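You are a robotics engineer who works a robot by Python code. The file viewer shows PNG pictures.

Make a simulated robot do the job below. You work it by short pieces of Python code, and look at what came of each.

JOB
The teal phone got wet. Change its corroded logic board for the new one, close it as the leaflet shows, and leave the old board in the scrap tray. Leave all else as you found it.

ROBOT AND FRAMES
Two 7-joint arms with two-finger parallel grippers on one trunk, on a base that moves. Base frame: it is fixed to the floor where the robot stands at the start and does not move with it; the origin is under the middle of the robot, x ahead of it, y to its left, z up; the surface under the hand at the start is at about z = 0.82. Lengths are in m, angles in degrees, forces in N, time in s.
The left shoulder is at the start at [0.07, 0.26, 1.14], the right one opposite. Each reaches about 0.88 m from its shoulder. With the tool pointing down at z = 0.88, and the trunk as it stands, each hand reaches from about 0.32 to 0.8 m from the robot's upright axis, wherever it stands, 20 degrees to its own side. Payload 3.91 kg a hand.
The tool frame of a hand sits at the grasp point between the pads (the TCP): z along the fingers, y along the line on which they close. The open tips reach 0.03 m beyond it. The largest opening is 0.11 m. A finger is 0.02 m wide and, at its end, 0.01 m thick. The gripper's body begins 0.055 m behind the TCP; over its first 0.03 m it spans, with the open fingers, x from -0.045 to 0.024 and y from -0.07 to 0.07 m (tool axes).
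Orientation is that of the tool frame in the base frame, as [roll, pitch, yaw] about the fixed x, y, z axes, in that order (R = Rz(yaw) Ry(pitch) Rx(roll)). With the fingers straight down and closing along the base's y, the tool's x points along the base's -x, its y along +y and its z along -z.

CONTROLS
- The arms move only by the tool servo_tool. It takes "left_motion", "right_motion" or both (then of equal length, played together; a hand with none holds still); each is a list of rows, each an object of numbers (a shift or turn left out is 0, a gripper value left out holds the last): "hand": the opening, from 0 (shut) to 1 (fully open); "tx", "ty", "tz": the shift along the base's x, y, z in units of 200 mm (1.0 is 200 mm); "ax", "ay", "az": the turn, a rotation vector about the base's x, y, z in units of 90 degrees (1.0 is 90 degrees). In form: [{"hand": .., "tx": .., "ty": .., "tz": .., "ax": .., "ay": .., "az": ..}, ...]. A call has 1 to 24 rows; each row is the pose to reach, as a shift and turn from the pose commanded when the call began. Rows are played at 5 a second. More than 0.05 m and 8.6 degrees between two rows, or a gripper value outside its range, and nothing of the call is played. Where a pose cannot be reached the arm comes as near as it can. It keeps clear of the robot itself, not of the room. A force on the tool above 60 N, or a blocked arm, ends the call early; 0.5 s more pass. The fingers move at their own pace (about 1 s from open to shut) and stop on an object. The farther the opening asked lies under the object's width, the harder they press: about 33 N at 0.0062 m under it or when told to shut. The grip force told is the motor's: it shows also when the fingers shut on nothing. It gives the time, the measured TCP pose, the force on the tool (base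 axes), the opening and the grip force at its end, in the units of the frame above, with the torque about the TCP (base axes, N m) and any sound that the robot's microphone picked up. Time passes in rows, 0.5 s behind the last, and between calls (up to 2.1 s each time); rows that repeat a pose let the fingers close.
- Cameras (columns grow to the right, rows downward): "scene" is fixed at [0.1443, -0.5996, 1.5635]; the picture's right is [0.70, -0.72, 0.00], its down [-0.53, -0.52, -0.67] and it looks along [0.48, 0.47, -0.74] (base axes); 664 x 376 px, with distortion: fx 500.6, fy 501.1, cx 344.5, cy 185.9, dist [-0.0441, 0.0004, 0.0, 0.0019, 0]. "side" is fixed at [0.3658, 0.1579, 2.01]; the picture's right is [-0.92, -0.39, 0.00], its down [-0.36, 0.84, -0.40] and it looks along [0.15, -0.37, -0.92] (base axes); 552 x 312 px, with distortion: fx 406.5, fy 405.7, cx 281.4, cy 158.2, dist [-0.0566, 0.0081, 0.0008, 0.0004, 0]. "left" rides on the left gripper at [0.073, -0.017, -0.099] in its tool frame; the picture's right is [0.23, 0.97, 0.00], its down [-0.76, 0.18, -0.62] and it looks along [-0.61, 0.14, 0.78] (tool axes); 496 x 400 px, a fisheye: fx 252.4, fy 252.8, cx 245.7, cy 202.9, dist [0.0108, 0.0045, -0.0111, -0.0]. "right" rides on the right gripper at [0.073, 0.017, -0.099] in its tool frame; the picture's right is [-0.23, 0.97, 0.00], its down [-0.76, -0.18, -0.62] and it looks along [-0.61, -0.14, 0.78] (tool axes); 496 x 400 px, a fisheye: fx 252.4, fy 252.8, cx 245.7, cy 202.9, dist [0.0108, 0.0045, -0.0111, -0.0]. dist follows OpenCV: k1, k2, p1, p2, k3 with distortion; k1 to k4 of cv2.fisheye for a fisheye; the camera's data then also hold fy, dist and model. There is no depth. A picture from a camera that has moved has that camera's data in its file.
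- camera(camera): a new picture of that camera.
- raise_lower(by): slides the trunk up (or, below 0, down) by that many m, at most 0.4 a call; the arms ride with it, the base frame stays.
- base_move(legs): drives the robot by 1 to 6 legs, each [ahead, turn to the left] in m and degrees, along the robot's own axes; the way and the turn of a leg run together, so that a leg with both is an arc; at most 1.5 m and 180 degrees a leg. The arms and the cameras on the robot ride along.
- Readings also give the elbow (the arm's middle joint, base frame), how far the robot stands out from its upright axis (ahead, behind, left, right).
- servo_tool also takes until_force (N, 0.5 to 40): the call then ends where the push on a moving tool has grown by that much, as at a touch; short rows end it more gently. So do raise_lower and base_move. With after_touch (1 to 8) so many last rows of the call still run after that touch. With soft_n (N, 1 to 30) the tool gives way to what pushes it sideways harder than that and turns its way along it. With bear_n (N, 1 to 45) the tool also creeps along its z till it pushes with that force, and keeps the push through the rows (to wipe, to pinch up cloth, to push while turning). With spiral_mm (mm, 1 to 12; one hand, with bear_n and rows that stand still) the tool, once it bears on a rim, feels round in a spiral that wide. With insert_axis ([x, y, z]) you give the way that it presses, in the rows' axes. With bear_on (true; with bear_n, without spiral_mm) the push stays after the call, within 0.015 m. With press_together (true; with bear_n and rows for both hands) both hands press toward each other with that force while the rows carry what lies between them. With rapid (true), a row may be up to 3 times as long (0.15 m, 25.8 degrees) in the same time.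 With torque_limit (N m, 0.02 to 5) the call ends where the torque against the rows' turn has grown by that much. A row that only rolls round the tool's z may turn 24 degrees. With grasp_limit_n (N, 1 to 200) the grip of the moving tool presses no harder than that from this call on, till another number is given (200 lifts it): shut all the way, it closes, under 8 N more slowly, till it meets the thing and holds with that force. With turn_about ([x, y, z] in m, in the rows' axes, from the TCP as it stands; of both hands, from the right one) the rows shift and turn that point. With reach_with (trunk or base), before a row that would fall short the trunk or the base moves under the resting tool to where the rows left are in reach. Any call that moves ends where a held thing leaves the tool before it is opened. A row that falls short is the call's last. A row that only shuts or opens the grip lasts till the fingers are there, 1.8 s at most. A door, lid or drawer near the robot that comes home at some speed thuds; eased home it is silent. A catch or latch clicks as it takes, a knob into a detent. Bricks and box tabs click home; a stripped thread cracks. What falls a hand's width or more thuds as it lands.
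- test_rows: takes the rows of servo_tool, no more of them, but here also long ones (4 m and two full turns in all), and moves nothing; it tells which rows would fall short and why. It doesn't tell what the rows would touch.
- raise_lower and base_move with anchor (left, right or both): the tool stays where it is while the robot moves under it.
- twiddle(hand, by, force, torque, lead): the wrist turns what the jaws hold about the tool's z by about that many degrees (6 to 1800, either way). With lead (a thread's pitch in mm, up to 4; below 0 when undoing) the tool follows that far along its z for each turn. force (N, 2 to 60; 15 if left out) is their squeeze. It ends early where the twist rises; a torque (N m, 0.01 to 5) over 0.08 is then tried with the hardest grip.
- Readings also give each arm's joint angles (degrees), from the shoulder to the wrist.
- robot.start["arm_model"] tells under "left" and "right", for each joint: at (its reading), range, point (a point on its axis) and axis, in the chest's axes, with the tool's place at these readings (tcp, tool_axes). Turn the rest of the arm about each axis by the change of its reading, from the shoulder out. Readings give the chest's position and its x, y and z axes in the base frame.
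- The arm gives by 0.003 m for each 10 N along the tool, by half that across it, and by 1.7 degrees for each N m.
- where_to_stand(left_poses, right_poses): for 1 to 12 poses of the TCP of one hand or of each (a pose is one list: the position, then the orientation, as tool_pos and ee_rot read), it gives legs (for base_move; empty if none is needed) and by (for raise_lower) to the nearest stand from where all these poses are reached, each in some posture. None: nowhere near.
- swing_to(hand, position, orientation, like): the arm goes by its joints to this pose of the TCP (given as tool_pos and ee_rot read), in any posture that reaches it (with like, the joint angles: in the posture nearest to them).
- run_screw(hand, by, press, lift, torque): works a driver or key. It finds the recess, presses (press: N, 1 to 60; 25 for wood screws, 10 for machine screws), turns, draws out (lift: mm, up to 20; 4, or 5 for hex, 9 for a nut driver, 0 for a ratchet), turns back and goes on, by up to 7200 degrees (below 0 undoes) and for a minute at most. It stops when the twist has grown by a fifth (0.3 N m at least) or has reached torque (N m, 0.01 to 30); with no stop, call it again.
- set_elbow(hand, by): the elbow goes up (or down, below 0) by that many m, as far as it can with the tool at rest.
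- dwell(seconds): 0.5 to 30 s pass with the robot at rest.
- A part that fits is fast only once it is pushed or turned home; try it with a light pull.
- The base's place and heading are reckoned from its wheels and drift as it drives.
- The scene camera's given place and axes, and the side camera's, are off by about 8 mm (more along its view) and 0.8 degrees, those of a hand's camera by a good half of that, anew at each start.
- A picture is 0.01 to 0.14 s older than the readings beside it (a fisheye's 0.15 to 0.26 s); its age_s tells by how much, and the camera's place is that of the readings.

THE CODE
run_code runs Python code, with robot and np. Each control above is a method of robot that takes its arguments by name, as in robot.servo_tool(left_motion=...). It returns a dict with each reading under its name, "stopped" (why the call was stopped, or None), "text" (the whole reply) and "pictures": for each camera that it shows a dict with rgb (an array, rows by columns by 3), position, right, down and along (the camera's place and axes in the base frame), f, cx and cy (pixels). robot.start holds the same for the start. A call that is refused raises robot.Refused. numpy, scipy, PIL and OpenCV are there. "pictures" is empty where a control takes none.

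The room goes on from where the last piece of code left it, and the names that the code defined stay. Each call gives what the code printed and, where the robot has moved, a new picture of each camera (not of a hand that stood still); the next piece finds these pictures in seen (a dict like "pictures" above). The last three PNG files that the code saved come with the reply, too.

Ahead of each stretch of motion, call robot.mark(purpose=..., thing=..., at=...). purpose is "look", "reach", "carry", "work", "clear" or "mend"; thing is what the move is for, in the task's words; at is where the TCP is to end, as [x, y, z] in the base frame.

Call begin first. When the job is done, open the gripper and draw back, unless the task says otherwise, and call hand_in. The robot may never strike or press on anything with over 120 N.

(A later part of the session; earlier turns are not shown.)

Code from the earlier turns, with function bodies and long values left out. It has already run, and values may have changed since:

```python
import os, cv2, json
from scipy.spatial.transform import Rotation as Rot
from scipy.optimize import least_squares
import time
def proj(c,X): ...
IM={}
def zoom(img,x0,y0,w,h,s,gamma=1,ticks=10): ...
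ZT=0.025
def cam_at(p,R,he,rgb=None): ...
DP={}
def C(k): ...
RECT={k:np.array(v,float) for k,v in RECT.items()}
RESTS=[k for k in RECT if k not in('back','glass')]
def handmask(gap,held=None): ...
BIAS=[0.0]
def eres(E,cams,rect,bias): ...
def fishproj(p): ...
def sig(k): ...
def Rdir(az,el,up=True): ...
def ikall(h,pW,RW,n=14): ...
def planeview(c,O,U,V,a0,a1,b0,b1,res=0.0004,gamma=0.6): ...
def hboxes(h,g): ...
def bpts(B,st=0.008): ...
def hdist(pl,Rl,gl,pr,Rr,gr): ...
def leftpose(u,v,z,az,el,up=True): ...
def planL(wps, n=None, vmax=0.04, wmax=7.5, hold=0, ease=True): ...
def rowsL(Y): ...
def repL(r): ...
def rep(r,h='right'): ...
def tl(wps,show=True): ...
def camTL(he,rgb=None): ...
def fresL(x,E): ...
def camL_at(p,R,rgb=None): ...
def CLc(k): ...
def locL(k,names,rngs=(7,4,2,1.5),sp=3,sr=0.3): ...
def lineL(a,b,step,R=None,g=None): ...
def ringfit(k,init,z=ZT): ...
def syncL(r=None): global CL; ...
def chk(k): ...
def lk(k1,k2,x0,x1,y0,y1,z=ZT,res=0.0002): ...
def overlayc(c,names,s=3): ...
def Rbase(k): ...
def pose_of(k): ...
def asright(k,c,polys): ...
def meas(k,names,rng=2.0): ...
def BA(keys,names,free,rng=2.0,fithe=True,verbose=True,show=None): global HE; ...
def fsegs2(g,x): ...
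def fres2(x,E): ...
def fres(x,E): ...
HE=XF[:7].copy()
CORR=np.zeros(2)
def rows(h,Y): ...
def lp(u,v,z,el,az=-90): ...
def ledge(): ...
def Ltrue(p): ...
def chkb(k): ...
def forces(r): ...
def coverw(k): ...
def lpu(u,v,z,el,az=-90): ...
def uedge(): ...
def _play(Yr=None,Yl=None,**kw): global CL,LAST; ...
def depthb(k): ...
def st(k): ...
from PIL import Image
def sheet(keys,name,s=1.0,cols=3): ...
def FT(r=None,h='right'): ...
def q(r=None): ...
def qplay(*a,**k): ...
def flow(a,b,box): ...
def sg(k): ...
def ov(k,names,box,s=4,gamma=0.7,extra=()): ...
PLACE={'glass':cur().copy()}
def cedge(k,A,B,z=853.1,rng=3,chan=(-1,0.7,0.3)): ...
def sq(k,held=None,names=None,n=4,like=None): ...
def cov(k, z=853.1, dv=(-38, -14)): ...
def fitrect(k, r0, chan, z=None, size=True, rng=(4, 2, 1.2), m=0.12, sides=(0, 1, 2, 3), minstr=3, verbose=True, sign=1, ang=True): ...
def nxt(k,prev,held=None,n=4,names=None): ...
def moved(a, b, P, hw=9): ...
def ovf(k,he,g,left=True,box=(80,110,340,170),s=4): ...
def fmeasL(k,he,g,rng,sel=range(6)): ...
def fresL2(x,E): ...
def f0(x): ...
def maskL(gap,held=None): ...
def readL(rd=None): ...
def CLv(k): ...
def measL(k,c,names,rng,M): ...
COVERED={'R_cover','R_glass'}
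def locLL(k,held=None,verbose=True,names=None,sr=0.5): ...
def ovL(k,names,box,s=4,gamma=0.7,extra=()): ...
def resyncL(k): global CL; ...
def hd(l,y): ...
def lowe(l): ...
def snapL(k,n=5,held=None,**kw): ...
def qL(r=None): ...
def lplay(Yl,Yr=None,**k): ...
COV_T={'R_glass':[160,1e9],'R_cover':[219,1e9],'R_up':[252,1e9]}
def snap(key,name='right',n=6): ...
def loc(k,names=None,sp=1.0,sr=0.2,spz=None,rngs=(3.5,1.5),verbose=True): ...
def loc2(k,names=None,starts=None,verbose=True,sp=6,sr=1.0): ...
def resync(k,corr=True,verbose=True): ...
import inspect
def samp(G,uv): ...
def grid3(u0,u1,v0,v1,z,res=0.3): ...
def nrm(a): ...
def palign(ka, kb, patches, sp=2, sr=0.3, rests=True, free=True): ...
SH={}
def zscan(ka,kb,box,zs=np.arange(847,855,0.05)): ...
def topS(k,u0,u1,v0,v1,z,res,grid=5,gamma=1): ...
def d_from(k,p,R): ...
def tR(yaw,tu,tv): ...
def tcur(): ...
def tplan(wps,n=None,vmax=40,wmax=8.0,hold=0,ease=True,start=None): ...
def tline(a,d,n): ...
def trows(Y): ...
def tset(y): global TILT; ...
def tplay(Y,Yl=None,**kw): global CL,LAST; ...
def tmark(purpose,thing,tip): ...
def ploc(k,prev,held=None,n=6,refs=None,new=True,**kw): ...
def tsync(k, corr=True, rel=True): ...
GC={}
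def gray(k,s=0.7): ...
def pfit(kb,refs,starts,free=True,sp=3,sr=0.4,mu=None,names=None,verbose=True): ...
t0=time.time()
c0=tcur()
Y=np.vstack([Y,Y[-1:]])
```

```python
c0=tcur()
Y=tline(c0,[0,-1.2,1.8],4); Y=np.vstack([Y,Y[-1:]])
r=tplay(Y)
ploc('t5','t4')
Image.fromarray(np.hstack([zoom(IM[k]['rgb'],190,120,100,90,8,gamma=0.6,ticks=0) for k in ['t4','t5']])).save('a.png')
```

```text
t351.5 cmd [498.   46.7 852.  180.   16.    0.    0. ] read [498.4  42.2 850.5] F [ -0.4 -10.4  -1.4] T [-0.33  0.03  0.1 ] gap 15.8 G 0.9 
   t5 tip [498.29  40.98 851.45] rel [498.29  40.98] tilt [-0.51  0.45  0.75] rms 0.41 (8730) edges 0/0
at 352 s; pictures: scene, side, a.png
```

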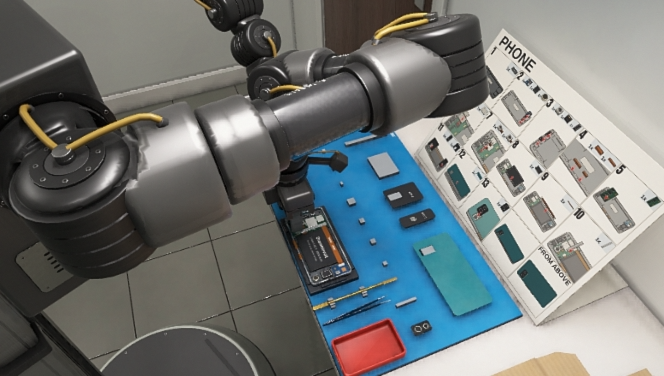

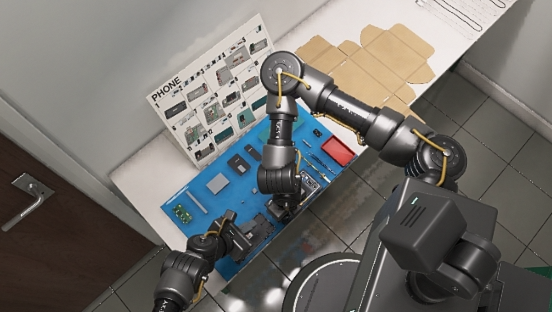

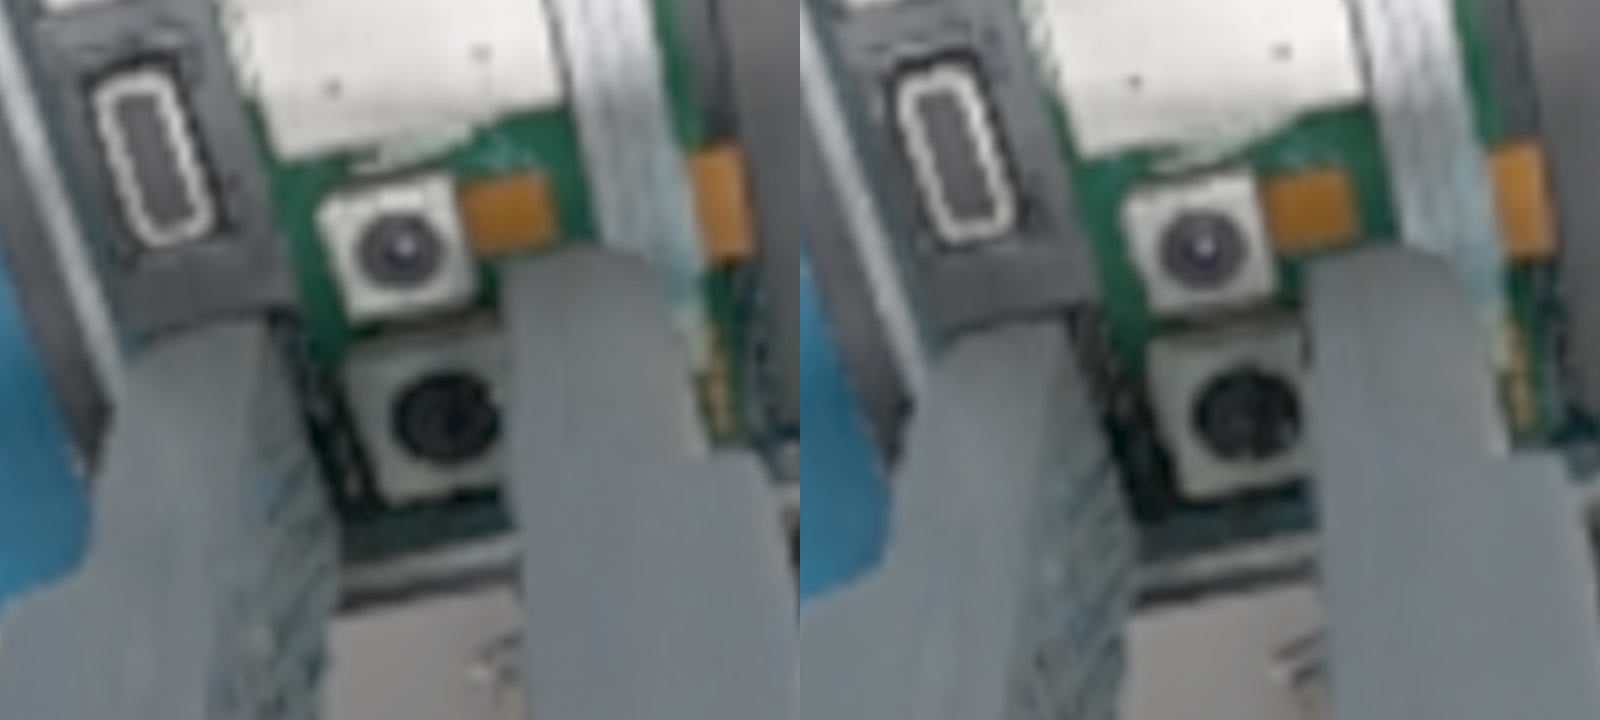

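```python
c0=tcur(); c1=c0.copy(); c1[:5]=[498.6,42.3,850.7,180,16]; c2=c1.copy(); c2[4]=12.7
Y=np.array([(c0+c1)/2,c1,c2,c2,c2])
r=tplay(Y)
ploc('t6','t5')
Image.fromarray(np.hstack([zoom(IM[k]['rgb'],190,120,100,90,8,gamma=0.6,ticks=0) for k in ['t5','t6']])).save('a.png')
```

```text
t352.6 cmd [498.6  42.3 850.7 180.   12.7   0.    0. ] read [498.8  40.7 851.5] F [-0.6 -4.4  1. ] T [-0.12  0.02 -0.01] gap 13.5 G 2.4 
   t6 tip [498.55  39.83 851.26] rel [498.55  39.82] tilt [0.15 0.24 0.86] rms 0.43 (8730) edges 0/0
at 353 s; pictures: scene, side, a.png
```

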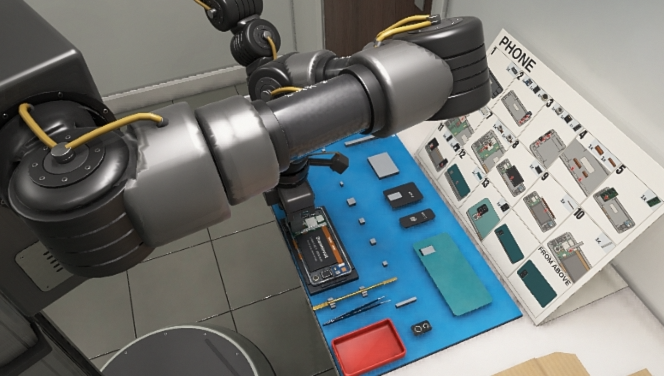

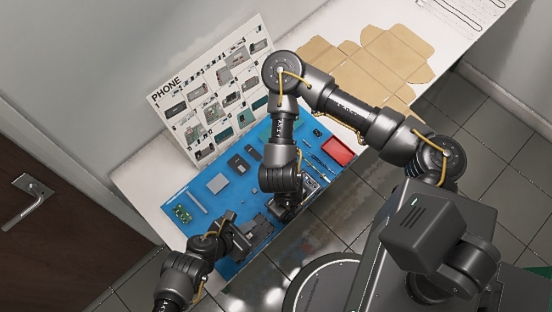

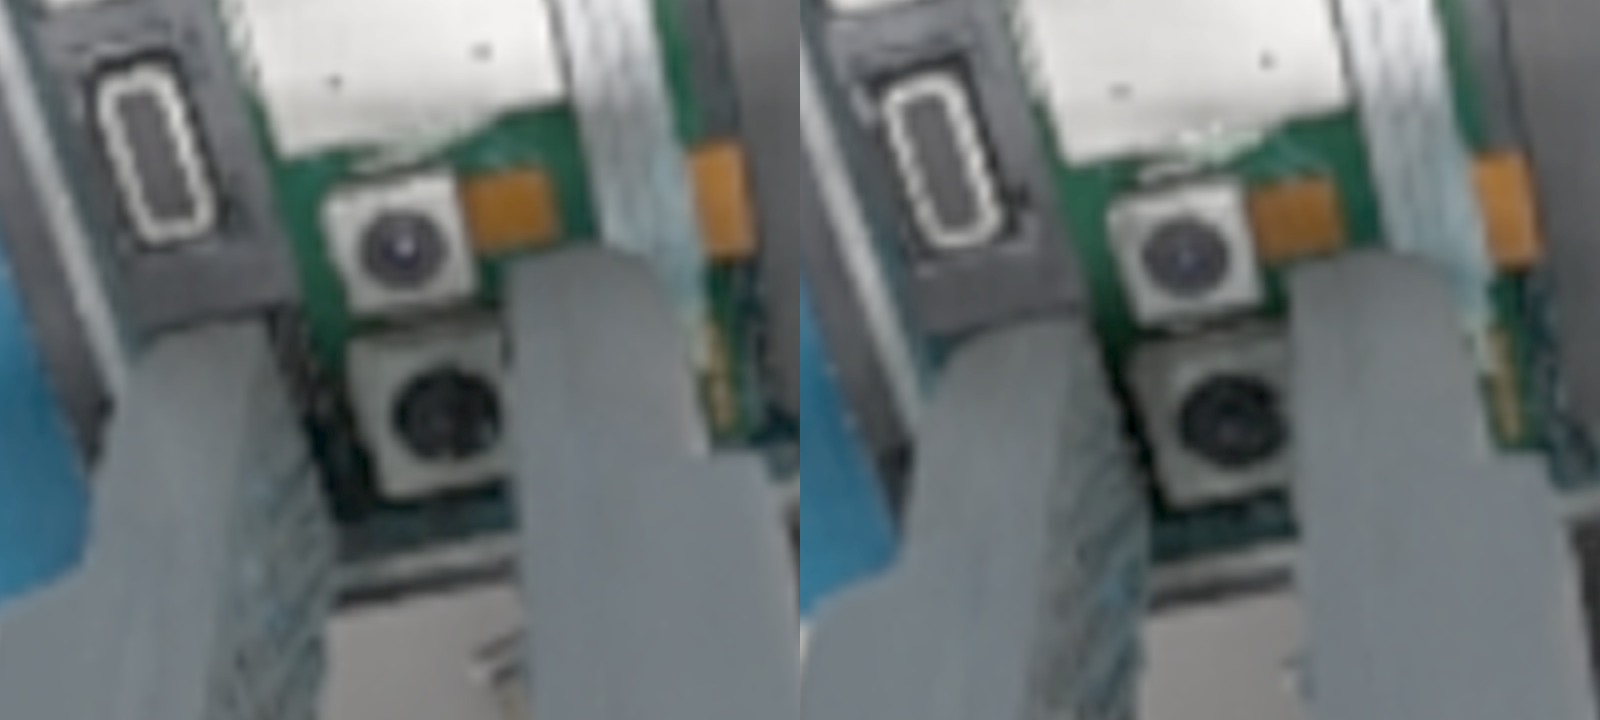

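```python
c0=tcur()
Y=np.vstack([tline(c0,[0,1.8,0.2],2),tline(c0+[0,1.8,0.2,0,0,0,0],[0,0.2,0.9],3)]); Y=np.vstack([Y,Y[-1:]])
r=tplay(Y)
ploc('t7','t6')
Image.fromarray(np.hstack([zoom(IM[k]['rgb'],190,120,100,90,8,gamma=0.6,ticks=0) for k in ['t6','t7']])).save('a.png')
```

```text
t353.9 cmd [498.6  44.3 851.8 180.   12.7   0.    0. ] read [497.2  40.4 850.9] F [ 0.3 -8.2 -1.7] T [-0.23  0.   -0.01] gap 14.2 G 4.8 
   t7 tip [498.48  40.2  851.3 ] rel [498.47  40.2 ] tilt [-0.12  0.34  0.83] rms 0.42 (8730) edges 0/0
at 354 s; pictures: scene, side, a.png
```

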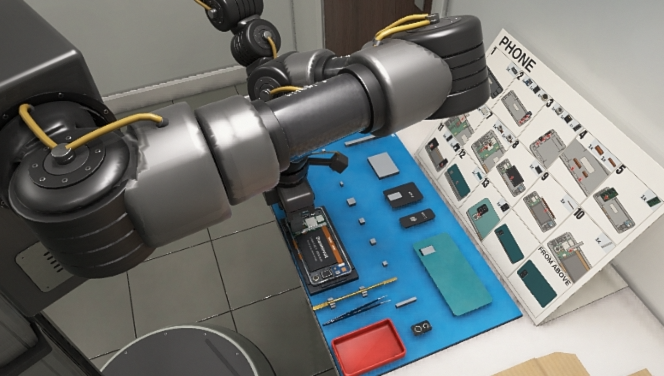

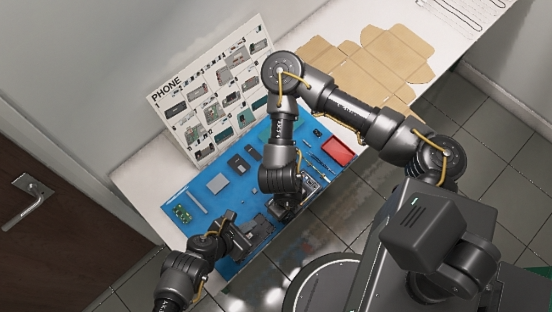

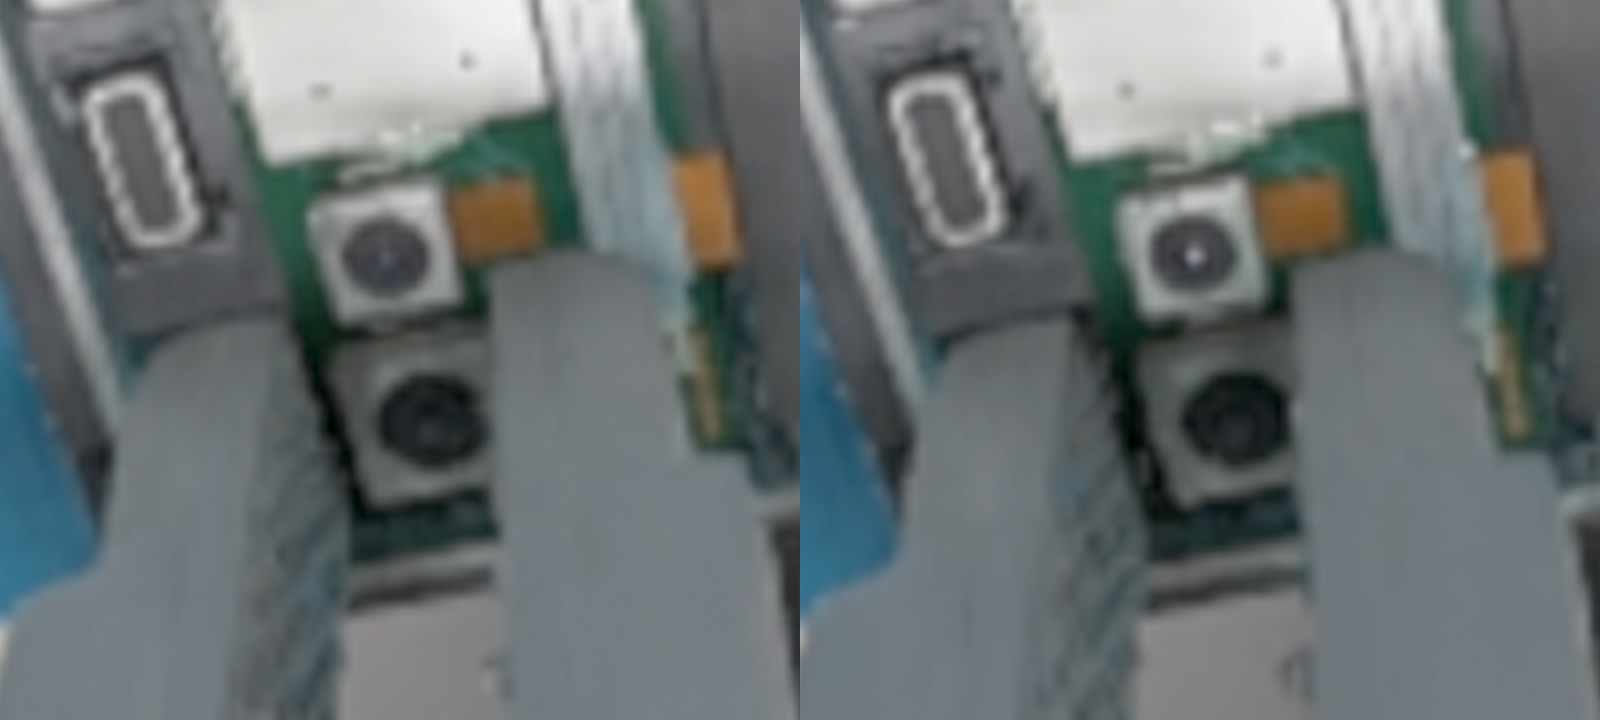

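```python
c0=tcur(); c1=c0+[0,0,-1.6,0,0,0,0]
th=-2.0; c2=c1+[0,0,11*np.radians(-th),0,0,th,0]
Y=np.vstack([tline(c0,c1-c0,2),tline(c1,c2-c1,4),[c2]])
r=tplay(Y)
ploc('t8','t7')
Image.fromarray(np.hstack([zoom(IM[k]['rgb'],190,120,100,90,8,gamma=0.6,ticks=0) for k in ['t7','t8']])).save('a.png')
```

```text
t355.4 cmd [498.6  44.3 850.6 180.   12.7  -2.    0. ] read [497.4  41.  850.8] F [-1.5 -7.1  5.1] T [-0.12  0.05  0.03] gap 14.1 G 4.0 
   t8 tip [498.42  40.07 851.03] rel [498.42  40.07] tilt [0.28 0.92 0.79] rms 0.42 (8730) edges 0/0
at 355 s; pictures: scene, side, a.png
```

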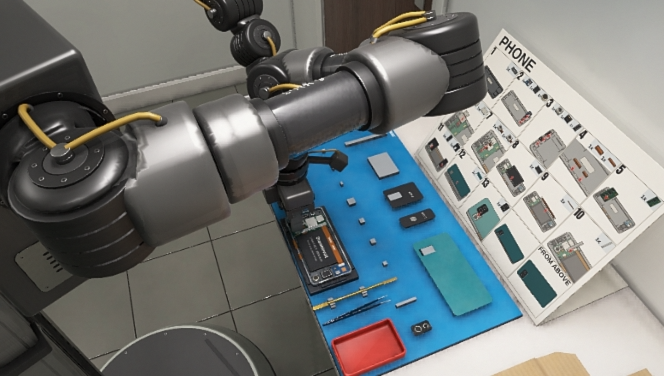

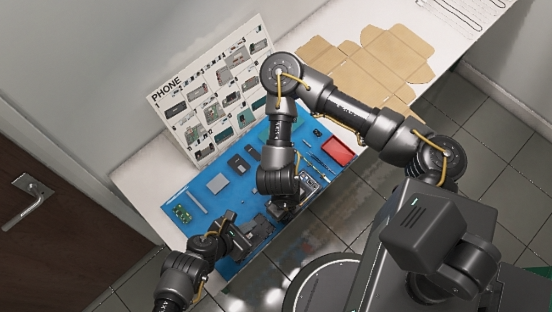

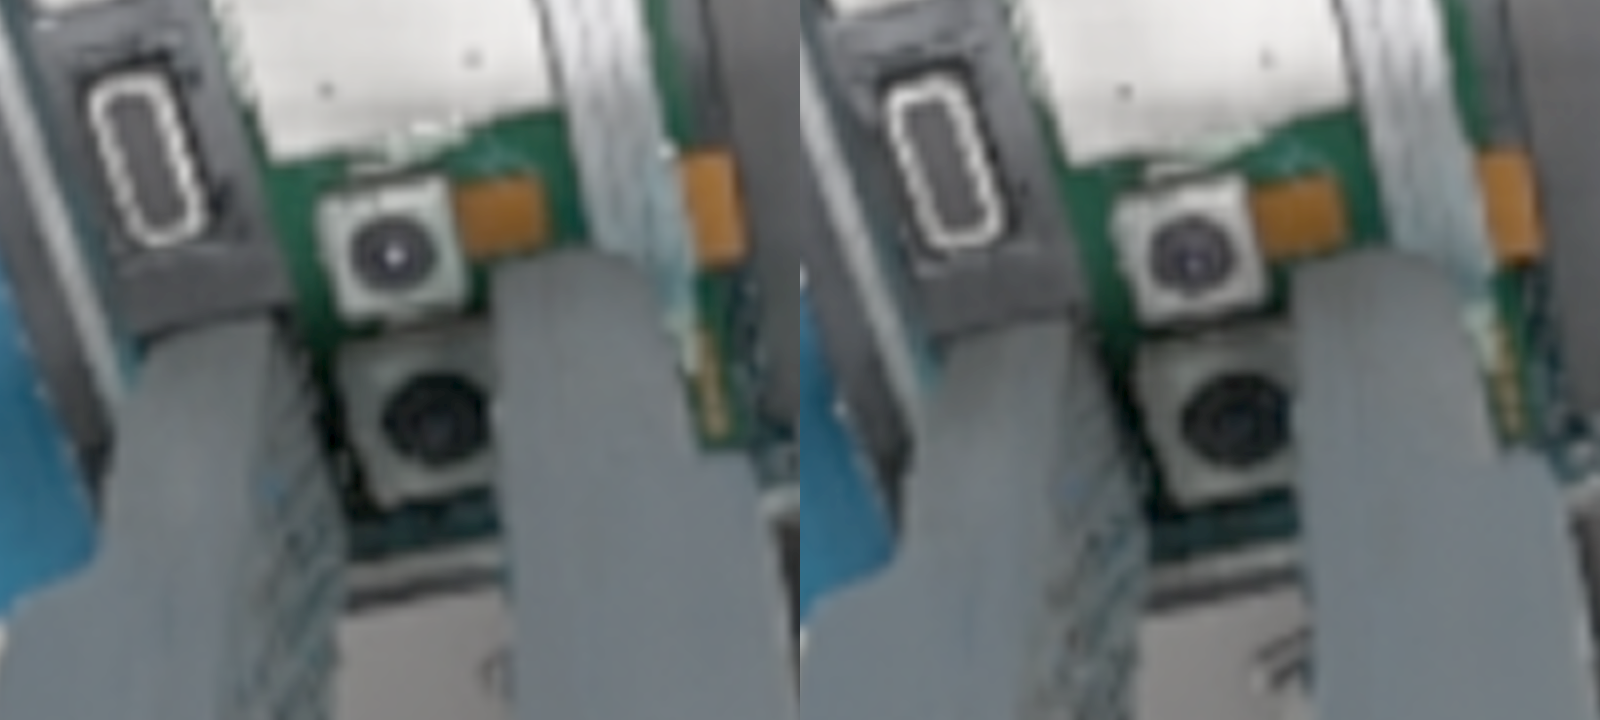

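```python
tmark('reach','second camera',[515.3,38.6,850.7])
Y=tplan([(498.4,38.8,851.6,180,12.7,0,0),(498.6,38.6,854.5,180,16),(514,38.6,855,180,16),(515.3,38.6,853.2,180,16)],n=10,hold=1)
r=tplay(Y)
ploc('t9','t0')
Image.fromarray(topS('t9',485,535,5,65,852,0.08,gamma=0.7)).save('a.png')
```

```text
t357.9 cmd [515.3  38.6 853.2 180.   16.    0.    0. ] read [516.1  38.4 853.7] F [-0.7  0.4  0.7] T [-0.01 -0.   -0.02] gap 16.2 G 0.0 
   t9 tip [516.52  38.97 853.39] rel [516.42  38.48] tilt [0.69 0.45 0.54] rms 0.37 (8730) edges 40/45
at 358 s; pictures: scene, right, side, a.png
```

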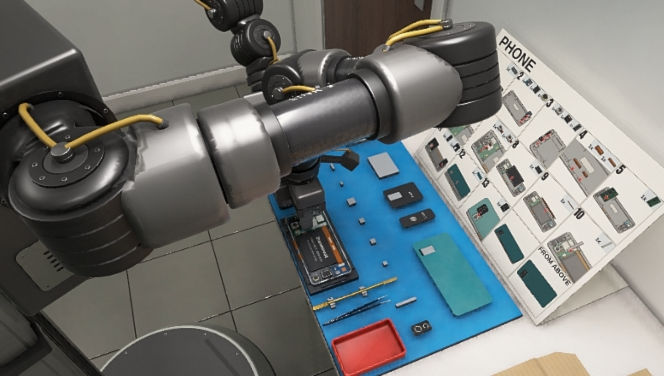

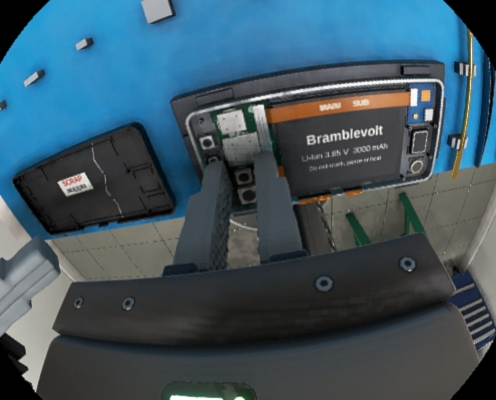

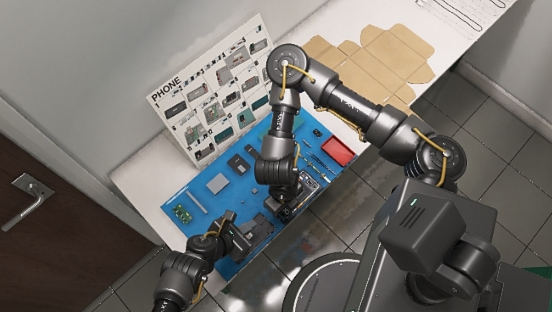

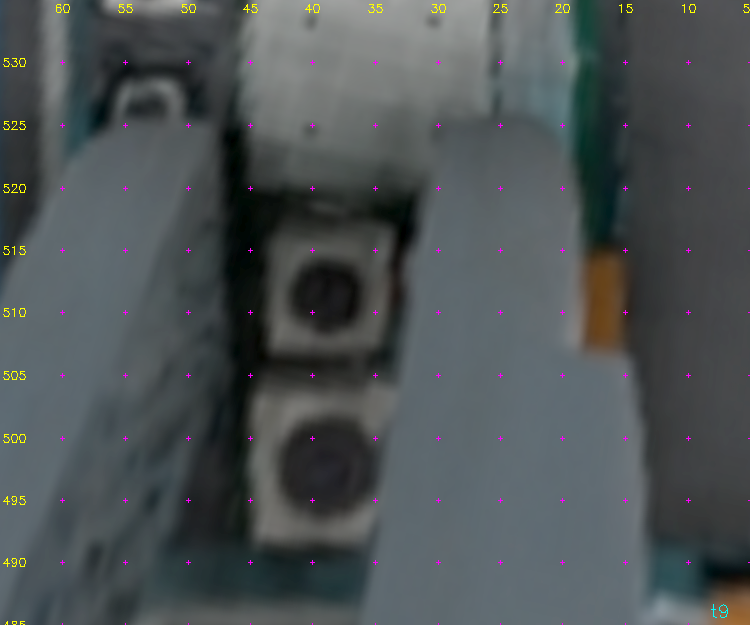

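```python
tsync('t9'); CORR[:]=[-0.35,-0.25]
Y=tplan([(515.4,38.7,852.0,180,12.6)],n=2); Y=np.vstack([Y,tline(Y[-1],[0,0,-1.7],4),[Y[-1]+[0,0,-1.7,0,0,0,0]]])
r=tplay(Y)
ploc('t10','t9')
Image.fromarray(topS('t10',485,535,5,65,852,0.08,gamma=0.7)).save('a.png')
```

```text
sync [ 1.12 -0.12  0.19] corr [-0.69 -0.45]
t359.4 cmd [515.4  38.7 850.3 180.   12.6   0.    0. ] read [513.8  39.2 849.9] F [0.2 0.2 2.3] T [-0.05 -0.    0.  ] gap 13.1 G 0.2 
   t10 tip [514.91  38.46 850.65] rel [514.73  37.9 ] tilt [0.53 0.08 0.56] rms 0.37 (8730) edges 39/43
at 359 s; pictures: scene, right, side, a.png
```

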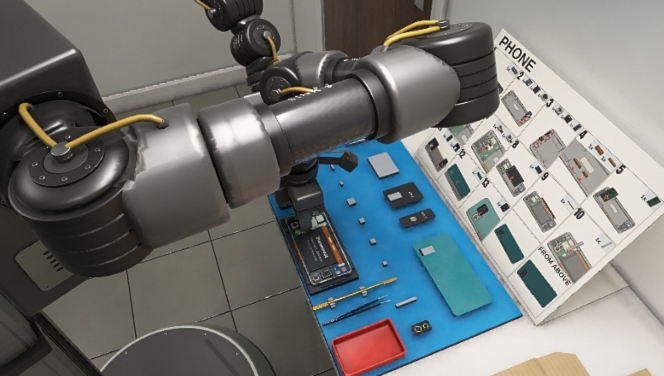

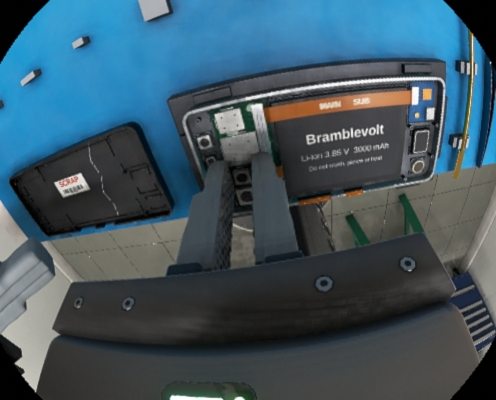

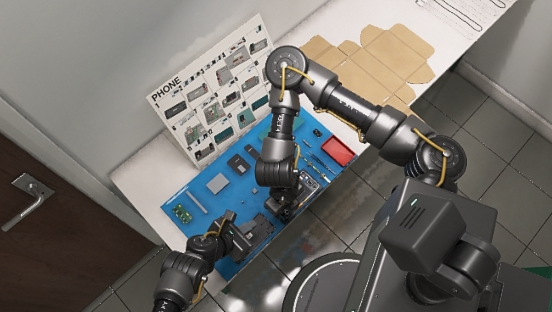

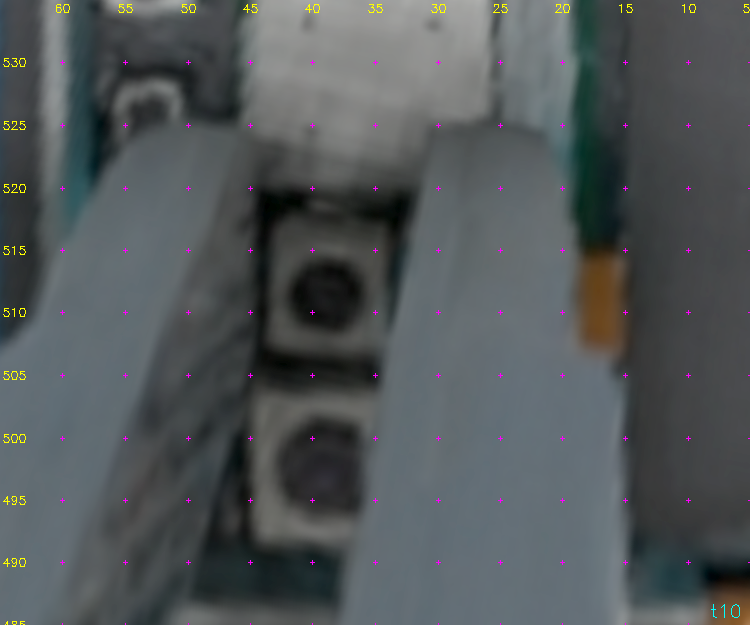

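```python
c0=tcur(); c1=c0+[0.3,0.8,0.8,0,0,0,0]; c2=c1.copy(); c2[4]=7.0
r=tplay([c1,c1,c2,c2,c2,c2],grasp_limit_n=1)
ploc('t11','t10')
Image.fromarray(topS('t11',485,535,5,65,852,0.08,gamma=0.7)).save('a.png')
```

```text
t361.4 cmd [515.7  39.5 851.1 180.    7.    0.    0. ] read [514.2  39.7 850.4] F [ 0.1 -0.   0.5] T [ 0.    0.04 -0.02] gap 8.6 G 3.3 
   t11 tip [515.02  39.66 850.47] rel [514.9   39.08] tilt [0.3  0.08 0.55] rms 0.39 (8730) edges 39/42
at 361 s; pictures: scene, right, side, a.png
```

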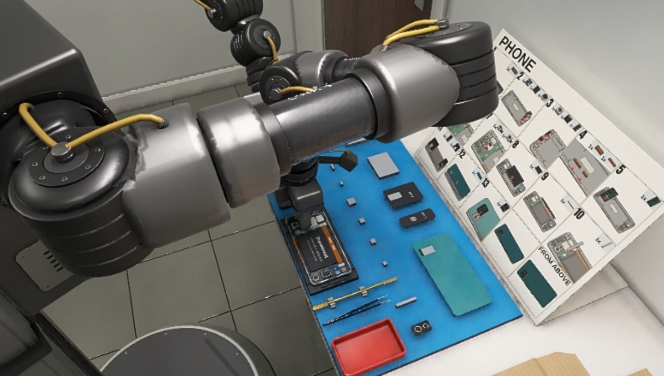

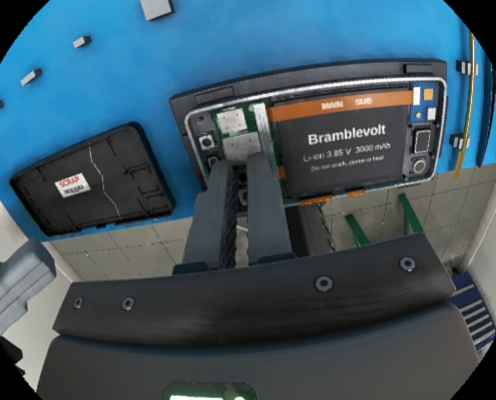

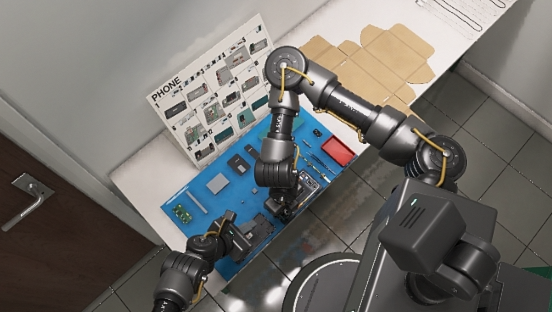

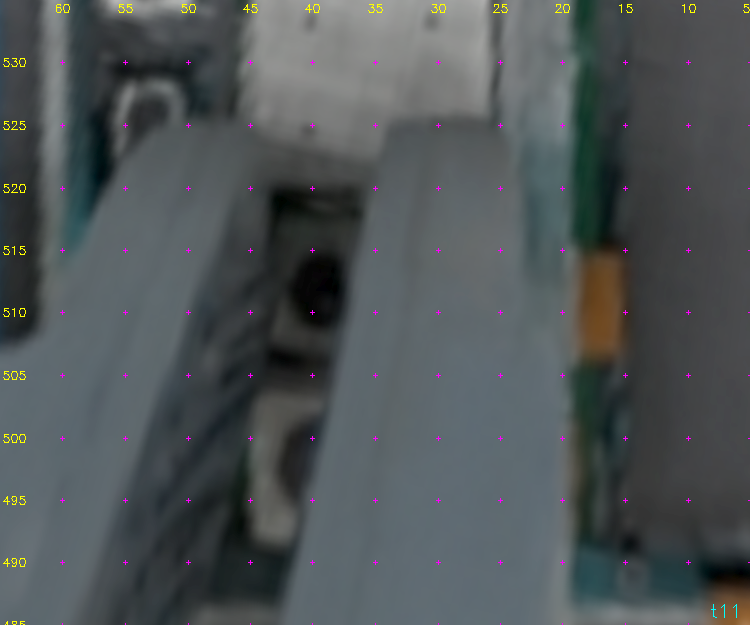

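```python
tmark('carry','second camera',[619.3,-88.9,843.4])
c0=tcur()
r=tplay(np.vstack([tline(c0,[0,-0.3,3],3),tline(c0+[0,-0.3,3,0,0,0,0],[0,0,9],2)]))
ploc('t12','t11',held=(-0.01,0.003,-0.005,0.012))
Image.fromarray(np.hstack([zoom(IM[k]['rgb'],190,120,100,90,8,gamma=0.55,ticks=0) for k in ['t11','t12']])).save('a.png')
```

```text
t362.7 cmd [515.7  39.2 863.1 180.    7.    0.    0. ] read [516.9  41.2 863.1] F [ 0.  -1.4 -0.6] T [-0.02  0.   -0.01] gap 8.6 G 3.7 
   t12 tip [515.84  40.21 861.61] rel [515.88  39.77] tilt [ 0.28 -0.07  0.55] rms 0.39 (8730) edges 40/44
at 363 s; pictures: scene, right, side, a.png
```

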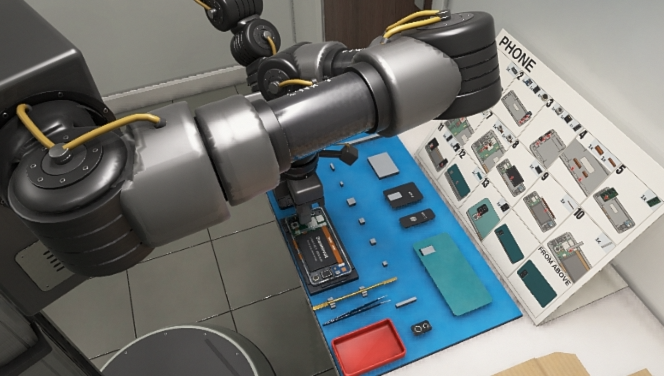

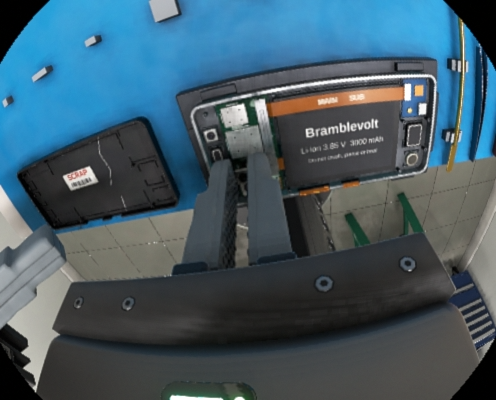

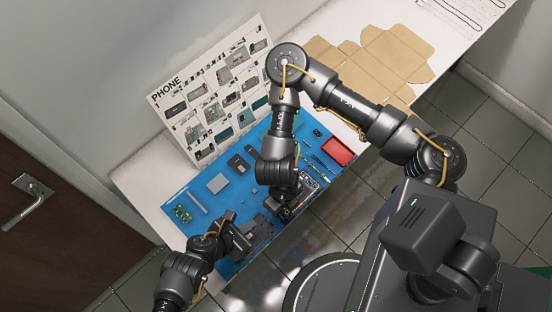

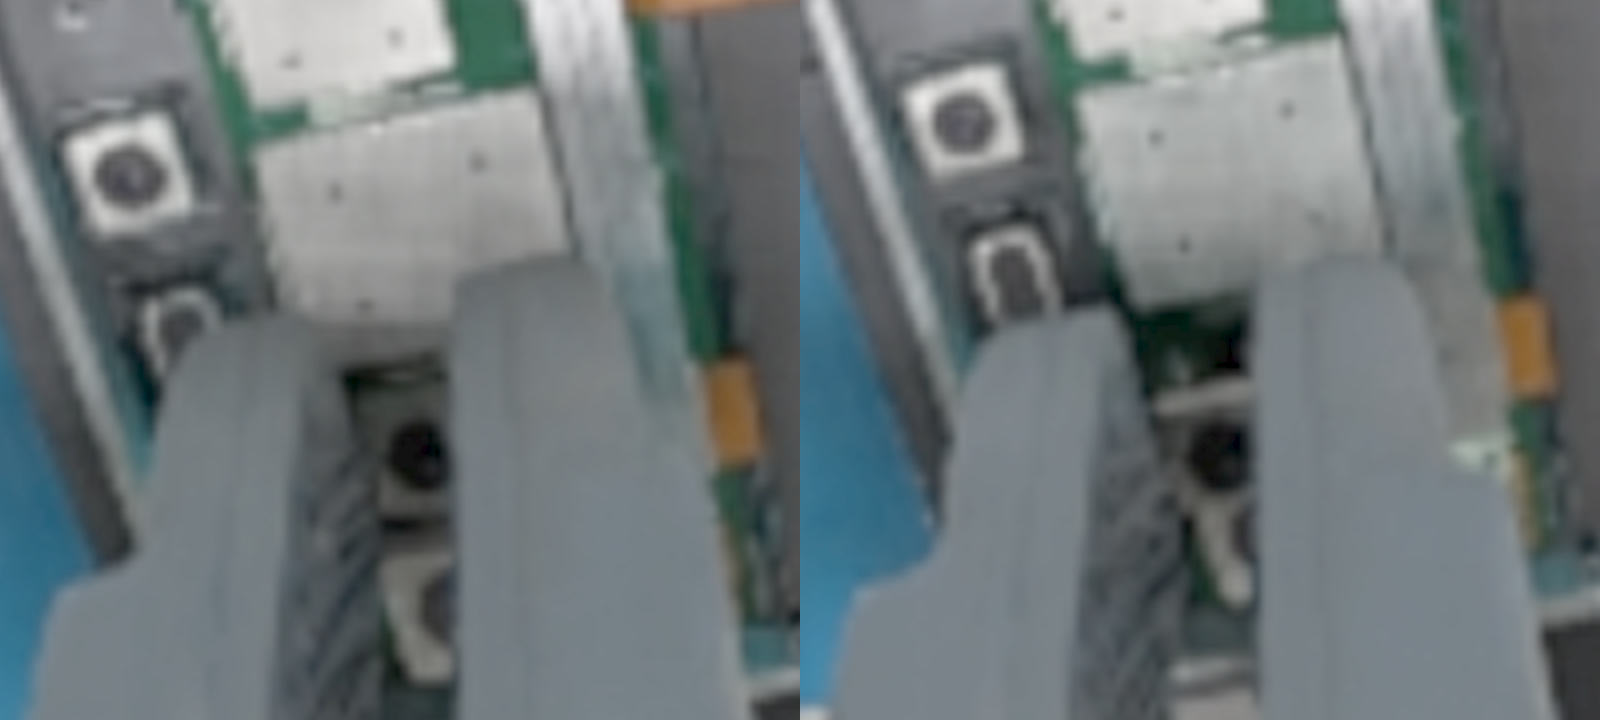

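```python
tsync('t12',corr=False,rel=False)
Y=tplan([(535,20,866),(612,-82,858),(619.3,-88.9,848.5)],vmax=25,hold=1)
print(len(Y))
r=tplay(Y)
ploc('t13','t12',held=(-0.01,0.003,-0.005,0.012))
Image.fromarray(ov('t13',['s1','s2','s3','R_brk'],(100,60,300,240),s=4)).save('a.png')
```

```text
sync [ 0.14  1.01 -1.49] corr [0. 0.]
9
t364.9 cmd [619.3 -88.9 848.5 180.    7.    0.    0. ] read [615.8 -88.8 850.5] F [ 0.2 -0.5 -0.6] T [-0.01 -0.01  0.  ] gap 8.6 G 3.6 
   t13 tip [617.25 -89.56 849.28] rel [617.25 -89.56] tilt [ 0.26 -0.3   0.48] rms 0.00 (0) edges 83/100
at 365 s; pictures: scene, right, side, a.png
```

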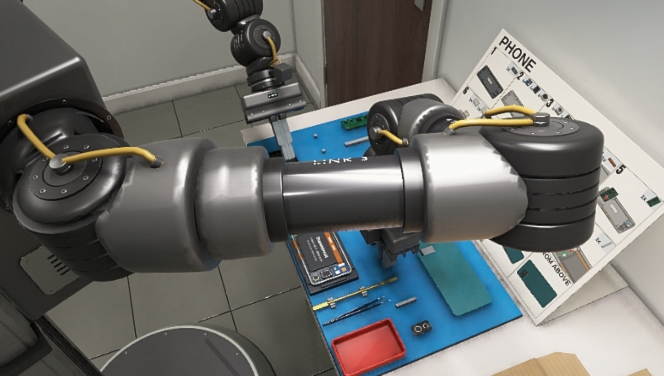

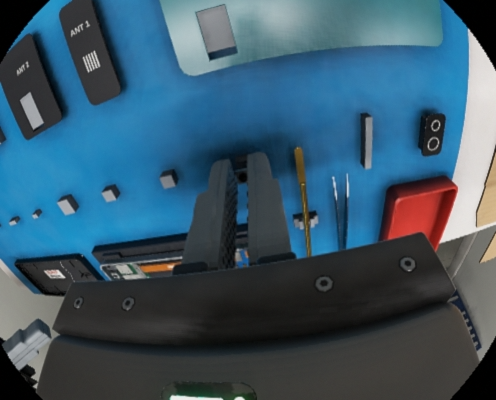

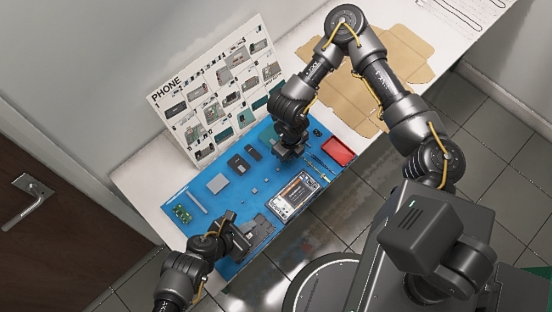

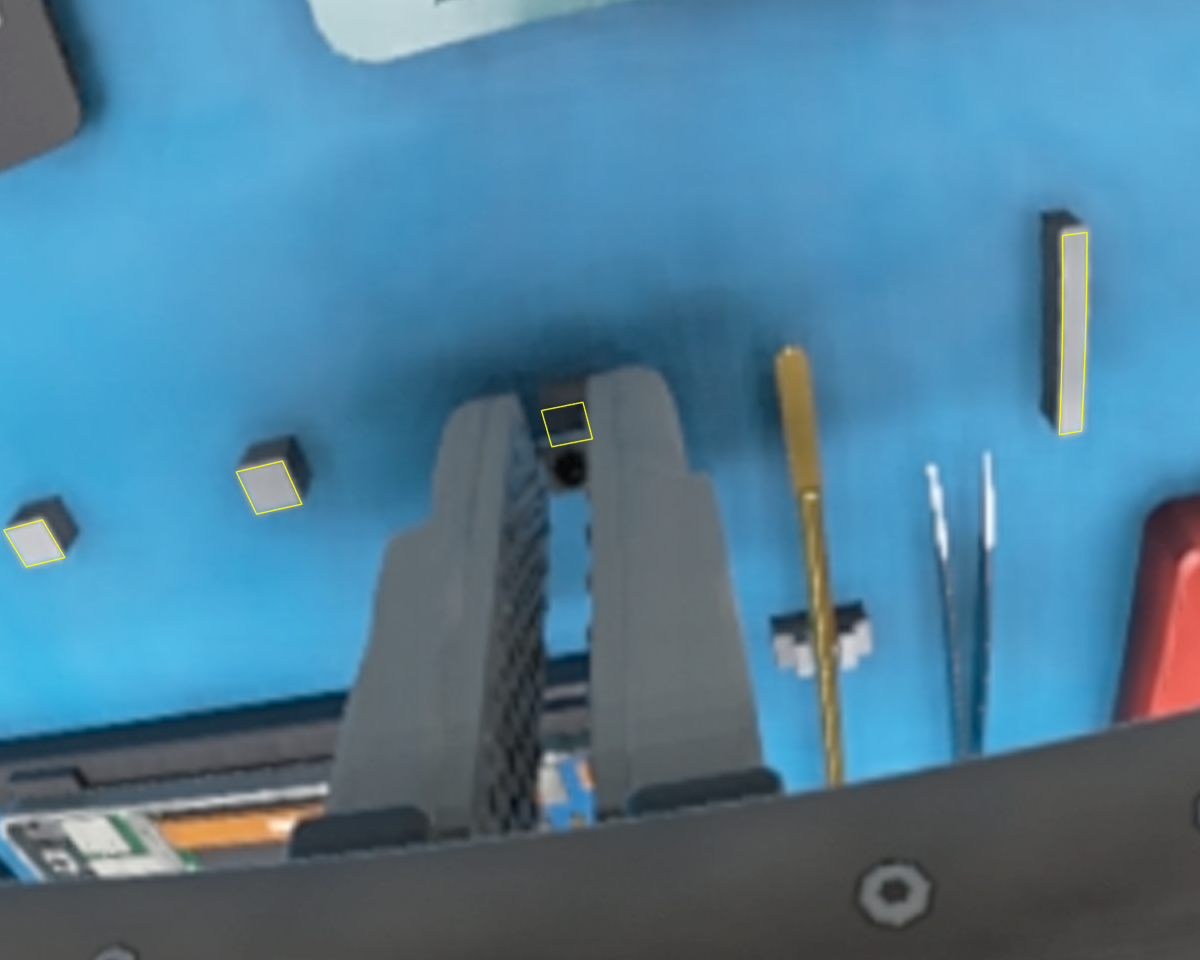

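```python
tsync('t13',rel=False); CORR[:]=[-0.1,0.2]
Y=tplan([(619.3,-88.7,845.2)],n=3); Y=np.vstack([Y,tline(Y[-1],[0,0,-3.2],8)])
r=tplay(Y,until_force=1.5)
ploc('t14','t13',held=(-0.01,0.003,-0.005,0.012))
Image.fromarray(np.hstack([zoom(IM[k]['rgb'],190,120,100,90,8,gamma=0.55,ticks=0) for k in ['t13','t14']])).save('a.png')
```

```text
sync [-2.05 -0.66  0.78] corr [-0.26  0.3 ]
t367.1 cmd [619.3 -88.7 842.  180.    7.    0.    0. ] read [618.4 -89.2 844.1] F [-0.1 -0.   0.4] T [-0.02  0.01  0.02] gap 8.6 G 3.4 
   > stopped in row 9 (right hand): the force on the tool changed by as much as was asked; the commanded pose now lies on the row's line, as far along as the tool got
STOPPED
   t14 tip [619.3 -88.7 842. ] rel [619.3 -88.7] tilt [-0.  0.  0.] rms 0.00 (0) edges 35/52
at 367 s; pictures: scene, right, side, a.png
```

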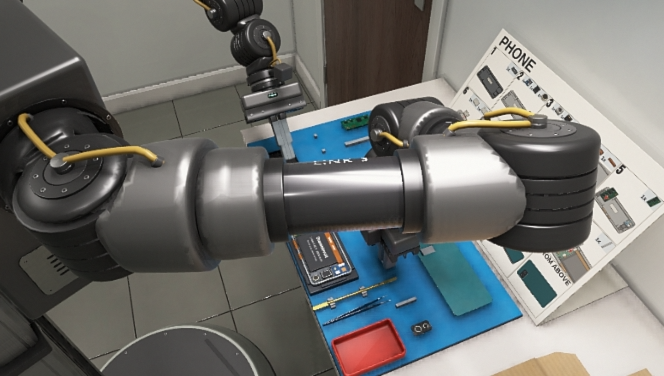

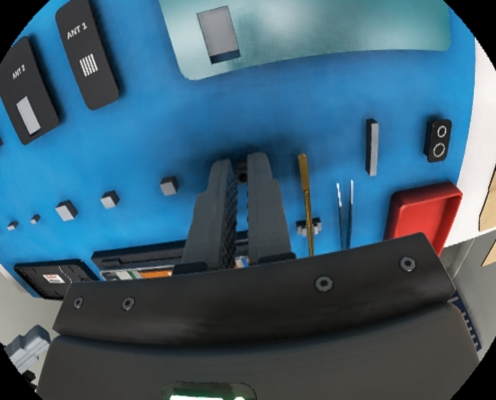

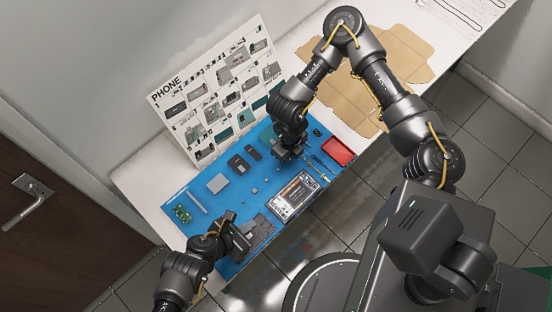

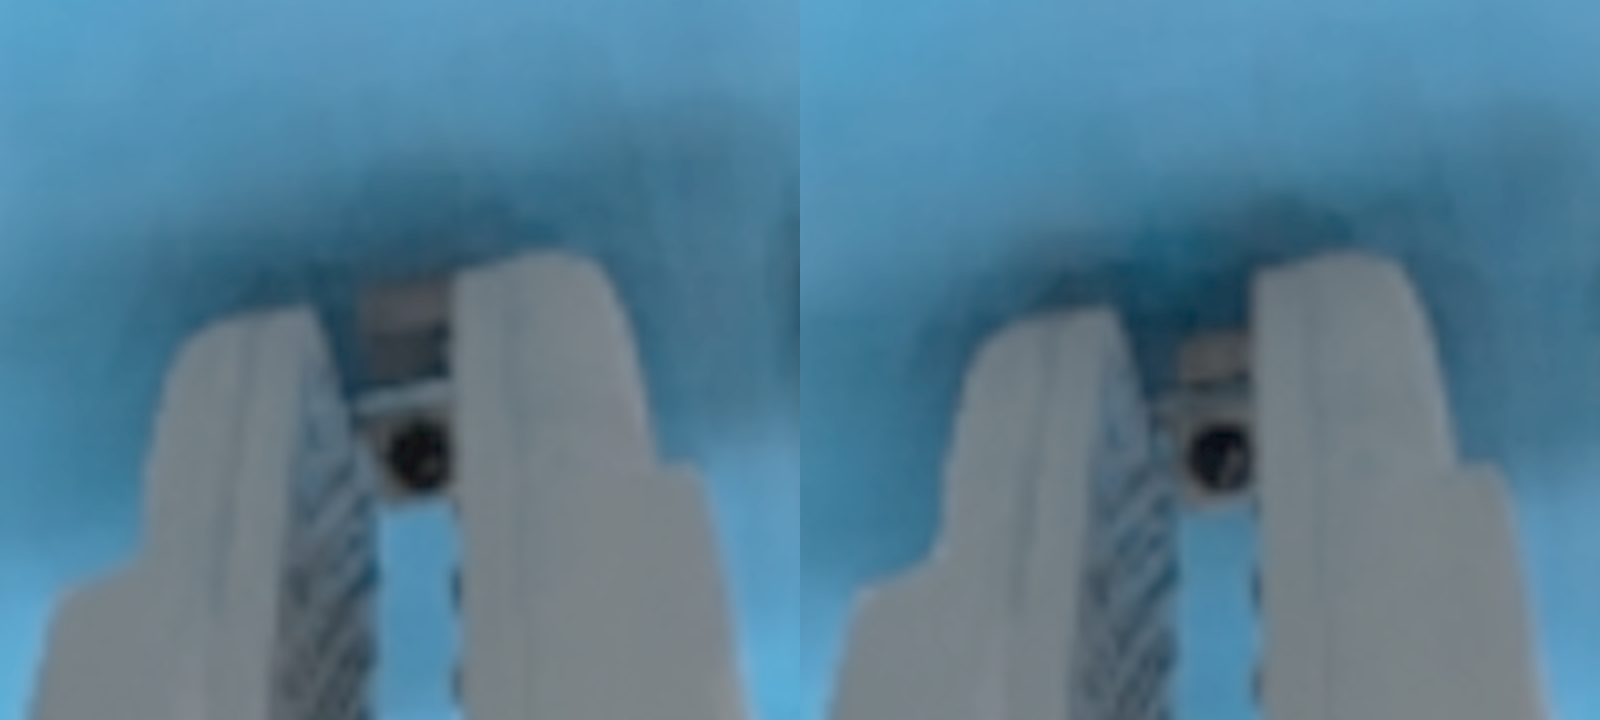

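```python
src=inspect.getsource(pfit).replace("if refs: d=solve(d,2.5,1.0,0)[0]","if prep(d,2.5,1.0)[0]: d=solve(d,2.5,1.0,0)[0]")
exec(src); PFIT_SRC=src
ploc('t14','t13',new=False)
```

```text
t14 tip [618.57 -88.25 843.43] rel [618.57 -88.25] tilt [ 0.2  -0.48  0.38] rms 0.00 (0) edges 106/129
at 367 s; pictures: none, as the robot has not moved
```

```python
PLACE['cam_s']=dict(c=(615.2,-88.25),tipz=843.43,tip=(618.57,-88.25)); COV_T['s1']=[366,1e9]; COVERED.add('s1')
tsync('t14',corr=False,rel=False)
tmark('clear','second camera',[618.6,-88.3,852])
c0=tcur(); c1=c0.copy(); c1[4]=14
r=tplay([c1,c1,c1+[0,0,2.5,0,0,0,0],c1+[0,0,8,0,0,0,0]],grasp_limit_n=200)
snap('t15',n=4)
tmark('reach','main camera',[517.5,33.5,852.5])
Y=tplan([(610,-78,860,180,12),(530,22,861,188,0),(517.5,33.5,853.6,190,0)],vmax=30,hold=1)
r=tplay(Y)
ploc('t16','t9')
Image.fromarray(topS('t16',480,560,-10,65,851,0.08,gamma=0.7)).save('a.png')
Image.fromarray(zoom(IM['t15']['rgb'],190,110,100,90,8,gamma=0.55,ticks=0)).save('b.png')
```

```text
sync [-0.73  0.45  1.43] corr [0. 0.]
t368.5 cmd [618.6 -88.2 851.4 180.   14.    0.    0. ] read [620.7 -88.4 851.6] F [-0.6 -0.6  0.1] T [ 0.   -0.01  0.  ] gap 13.5 G 0.0 
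t370.5 cmd [517.5  33.5 853.6 190.    0.    0.    0. ] read [518.9  31.6 854.9] F [0.9 0.2 0.5] T [-0.02 -0.04 -0.01] gap 0.0 G 25.2 
   t16 tip [518.39  32.56 855.98] rel [518.71  32.22] tilt [0.15 0.22 0.22] rms 0.41 (8730) edges 38/41
at 371 s; pictures: scene, right, side, a.png, b.png
```

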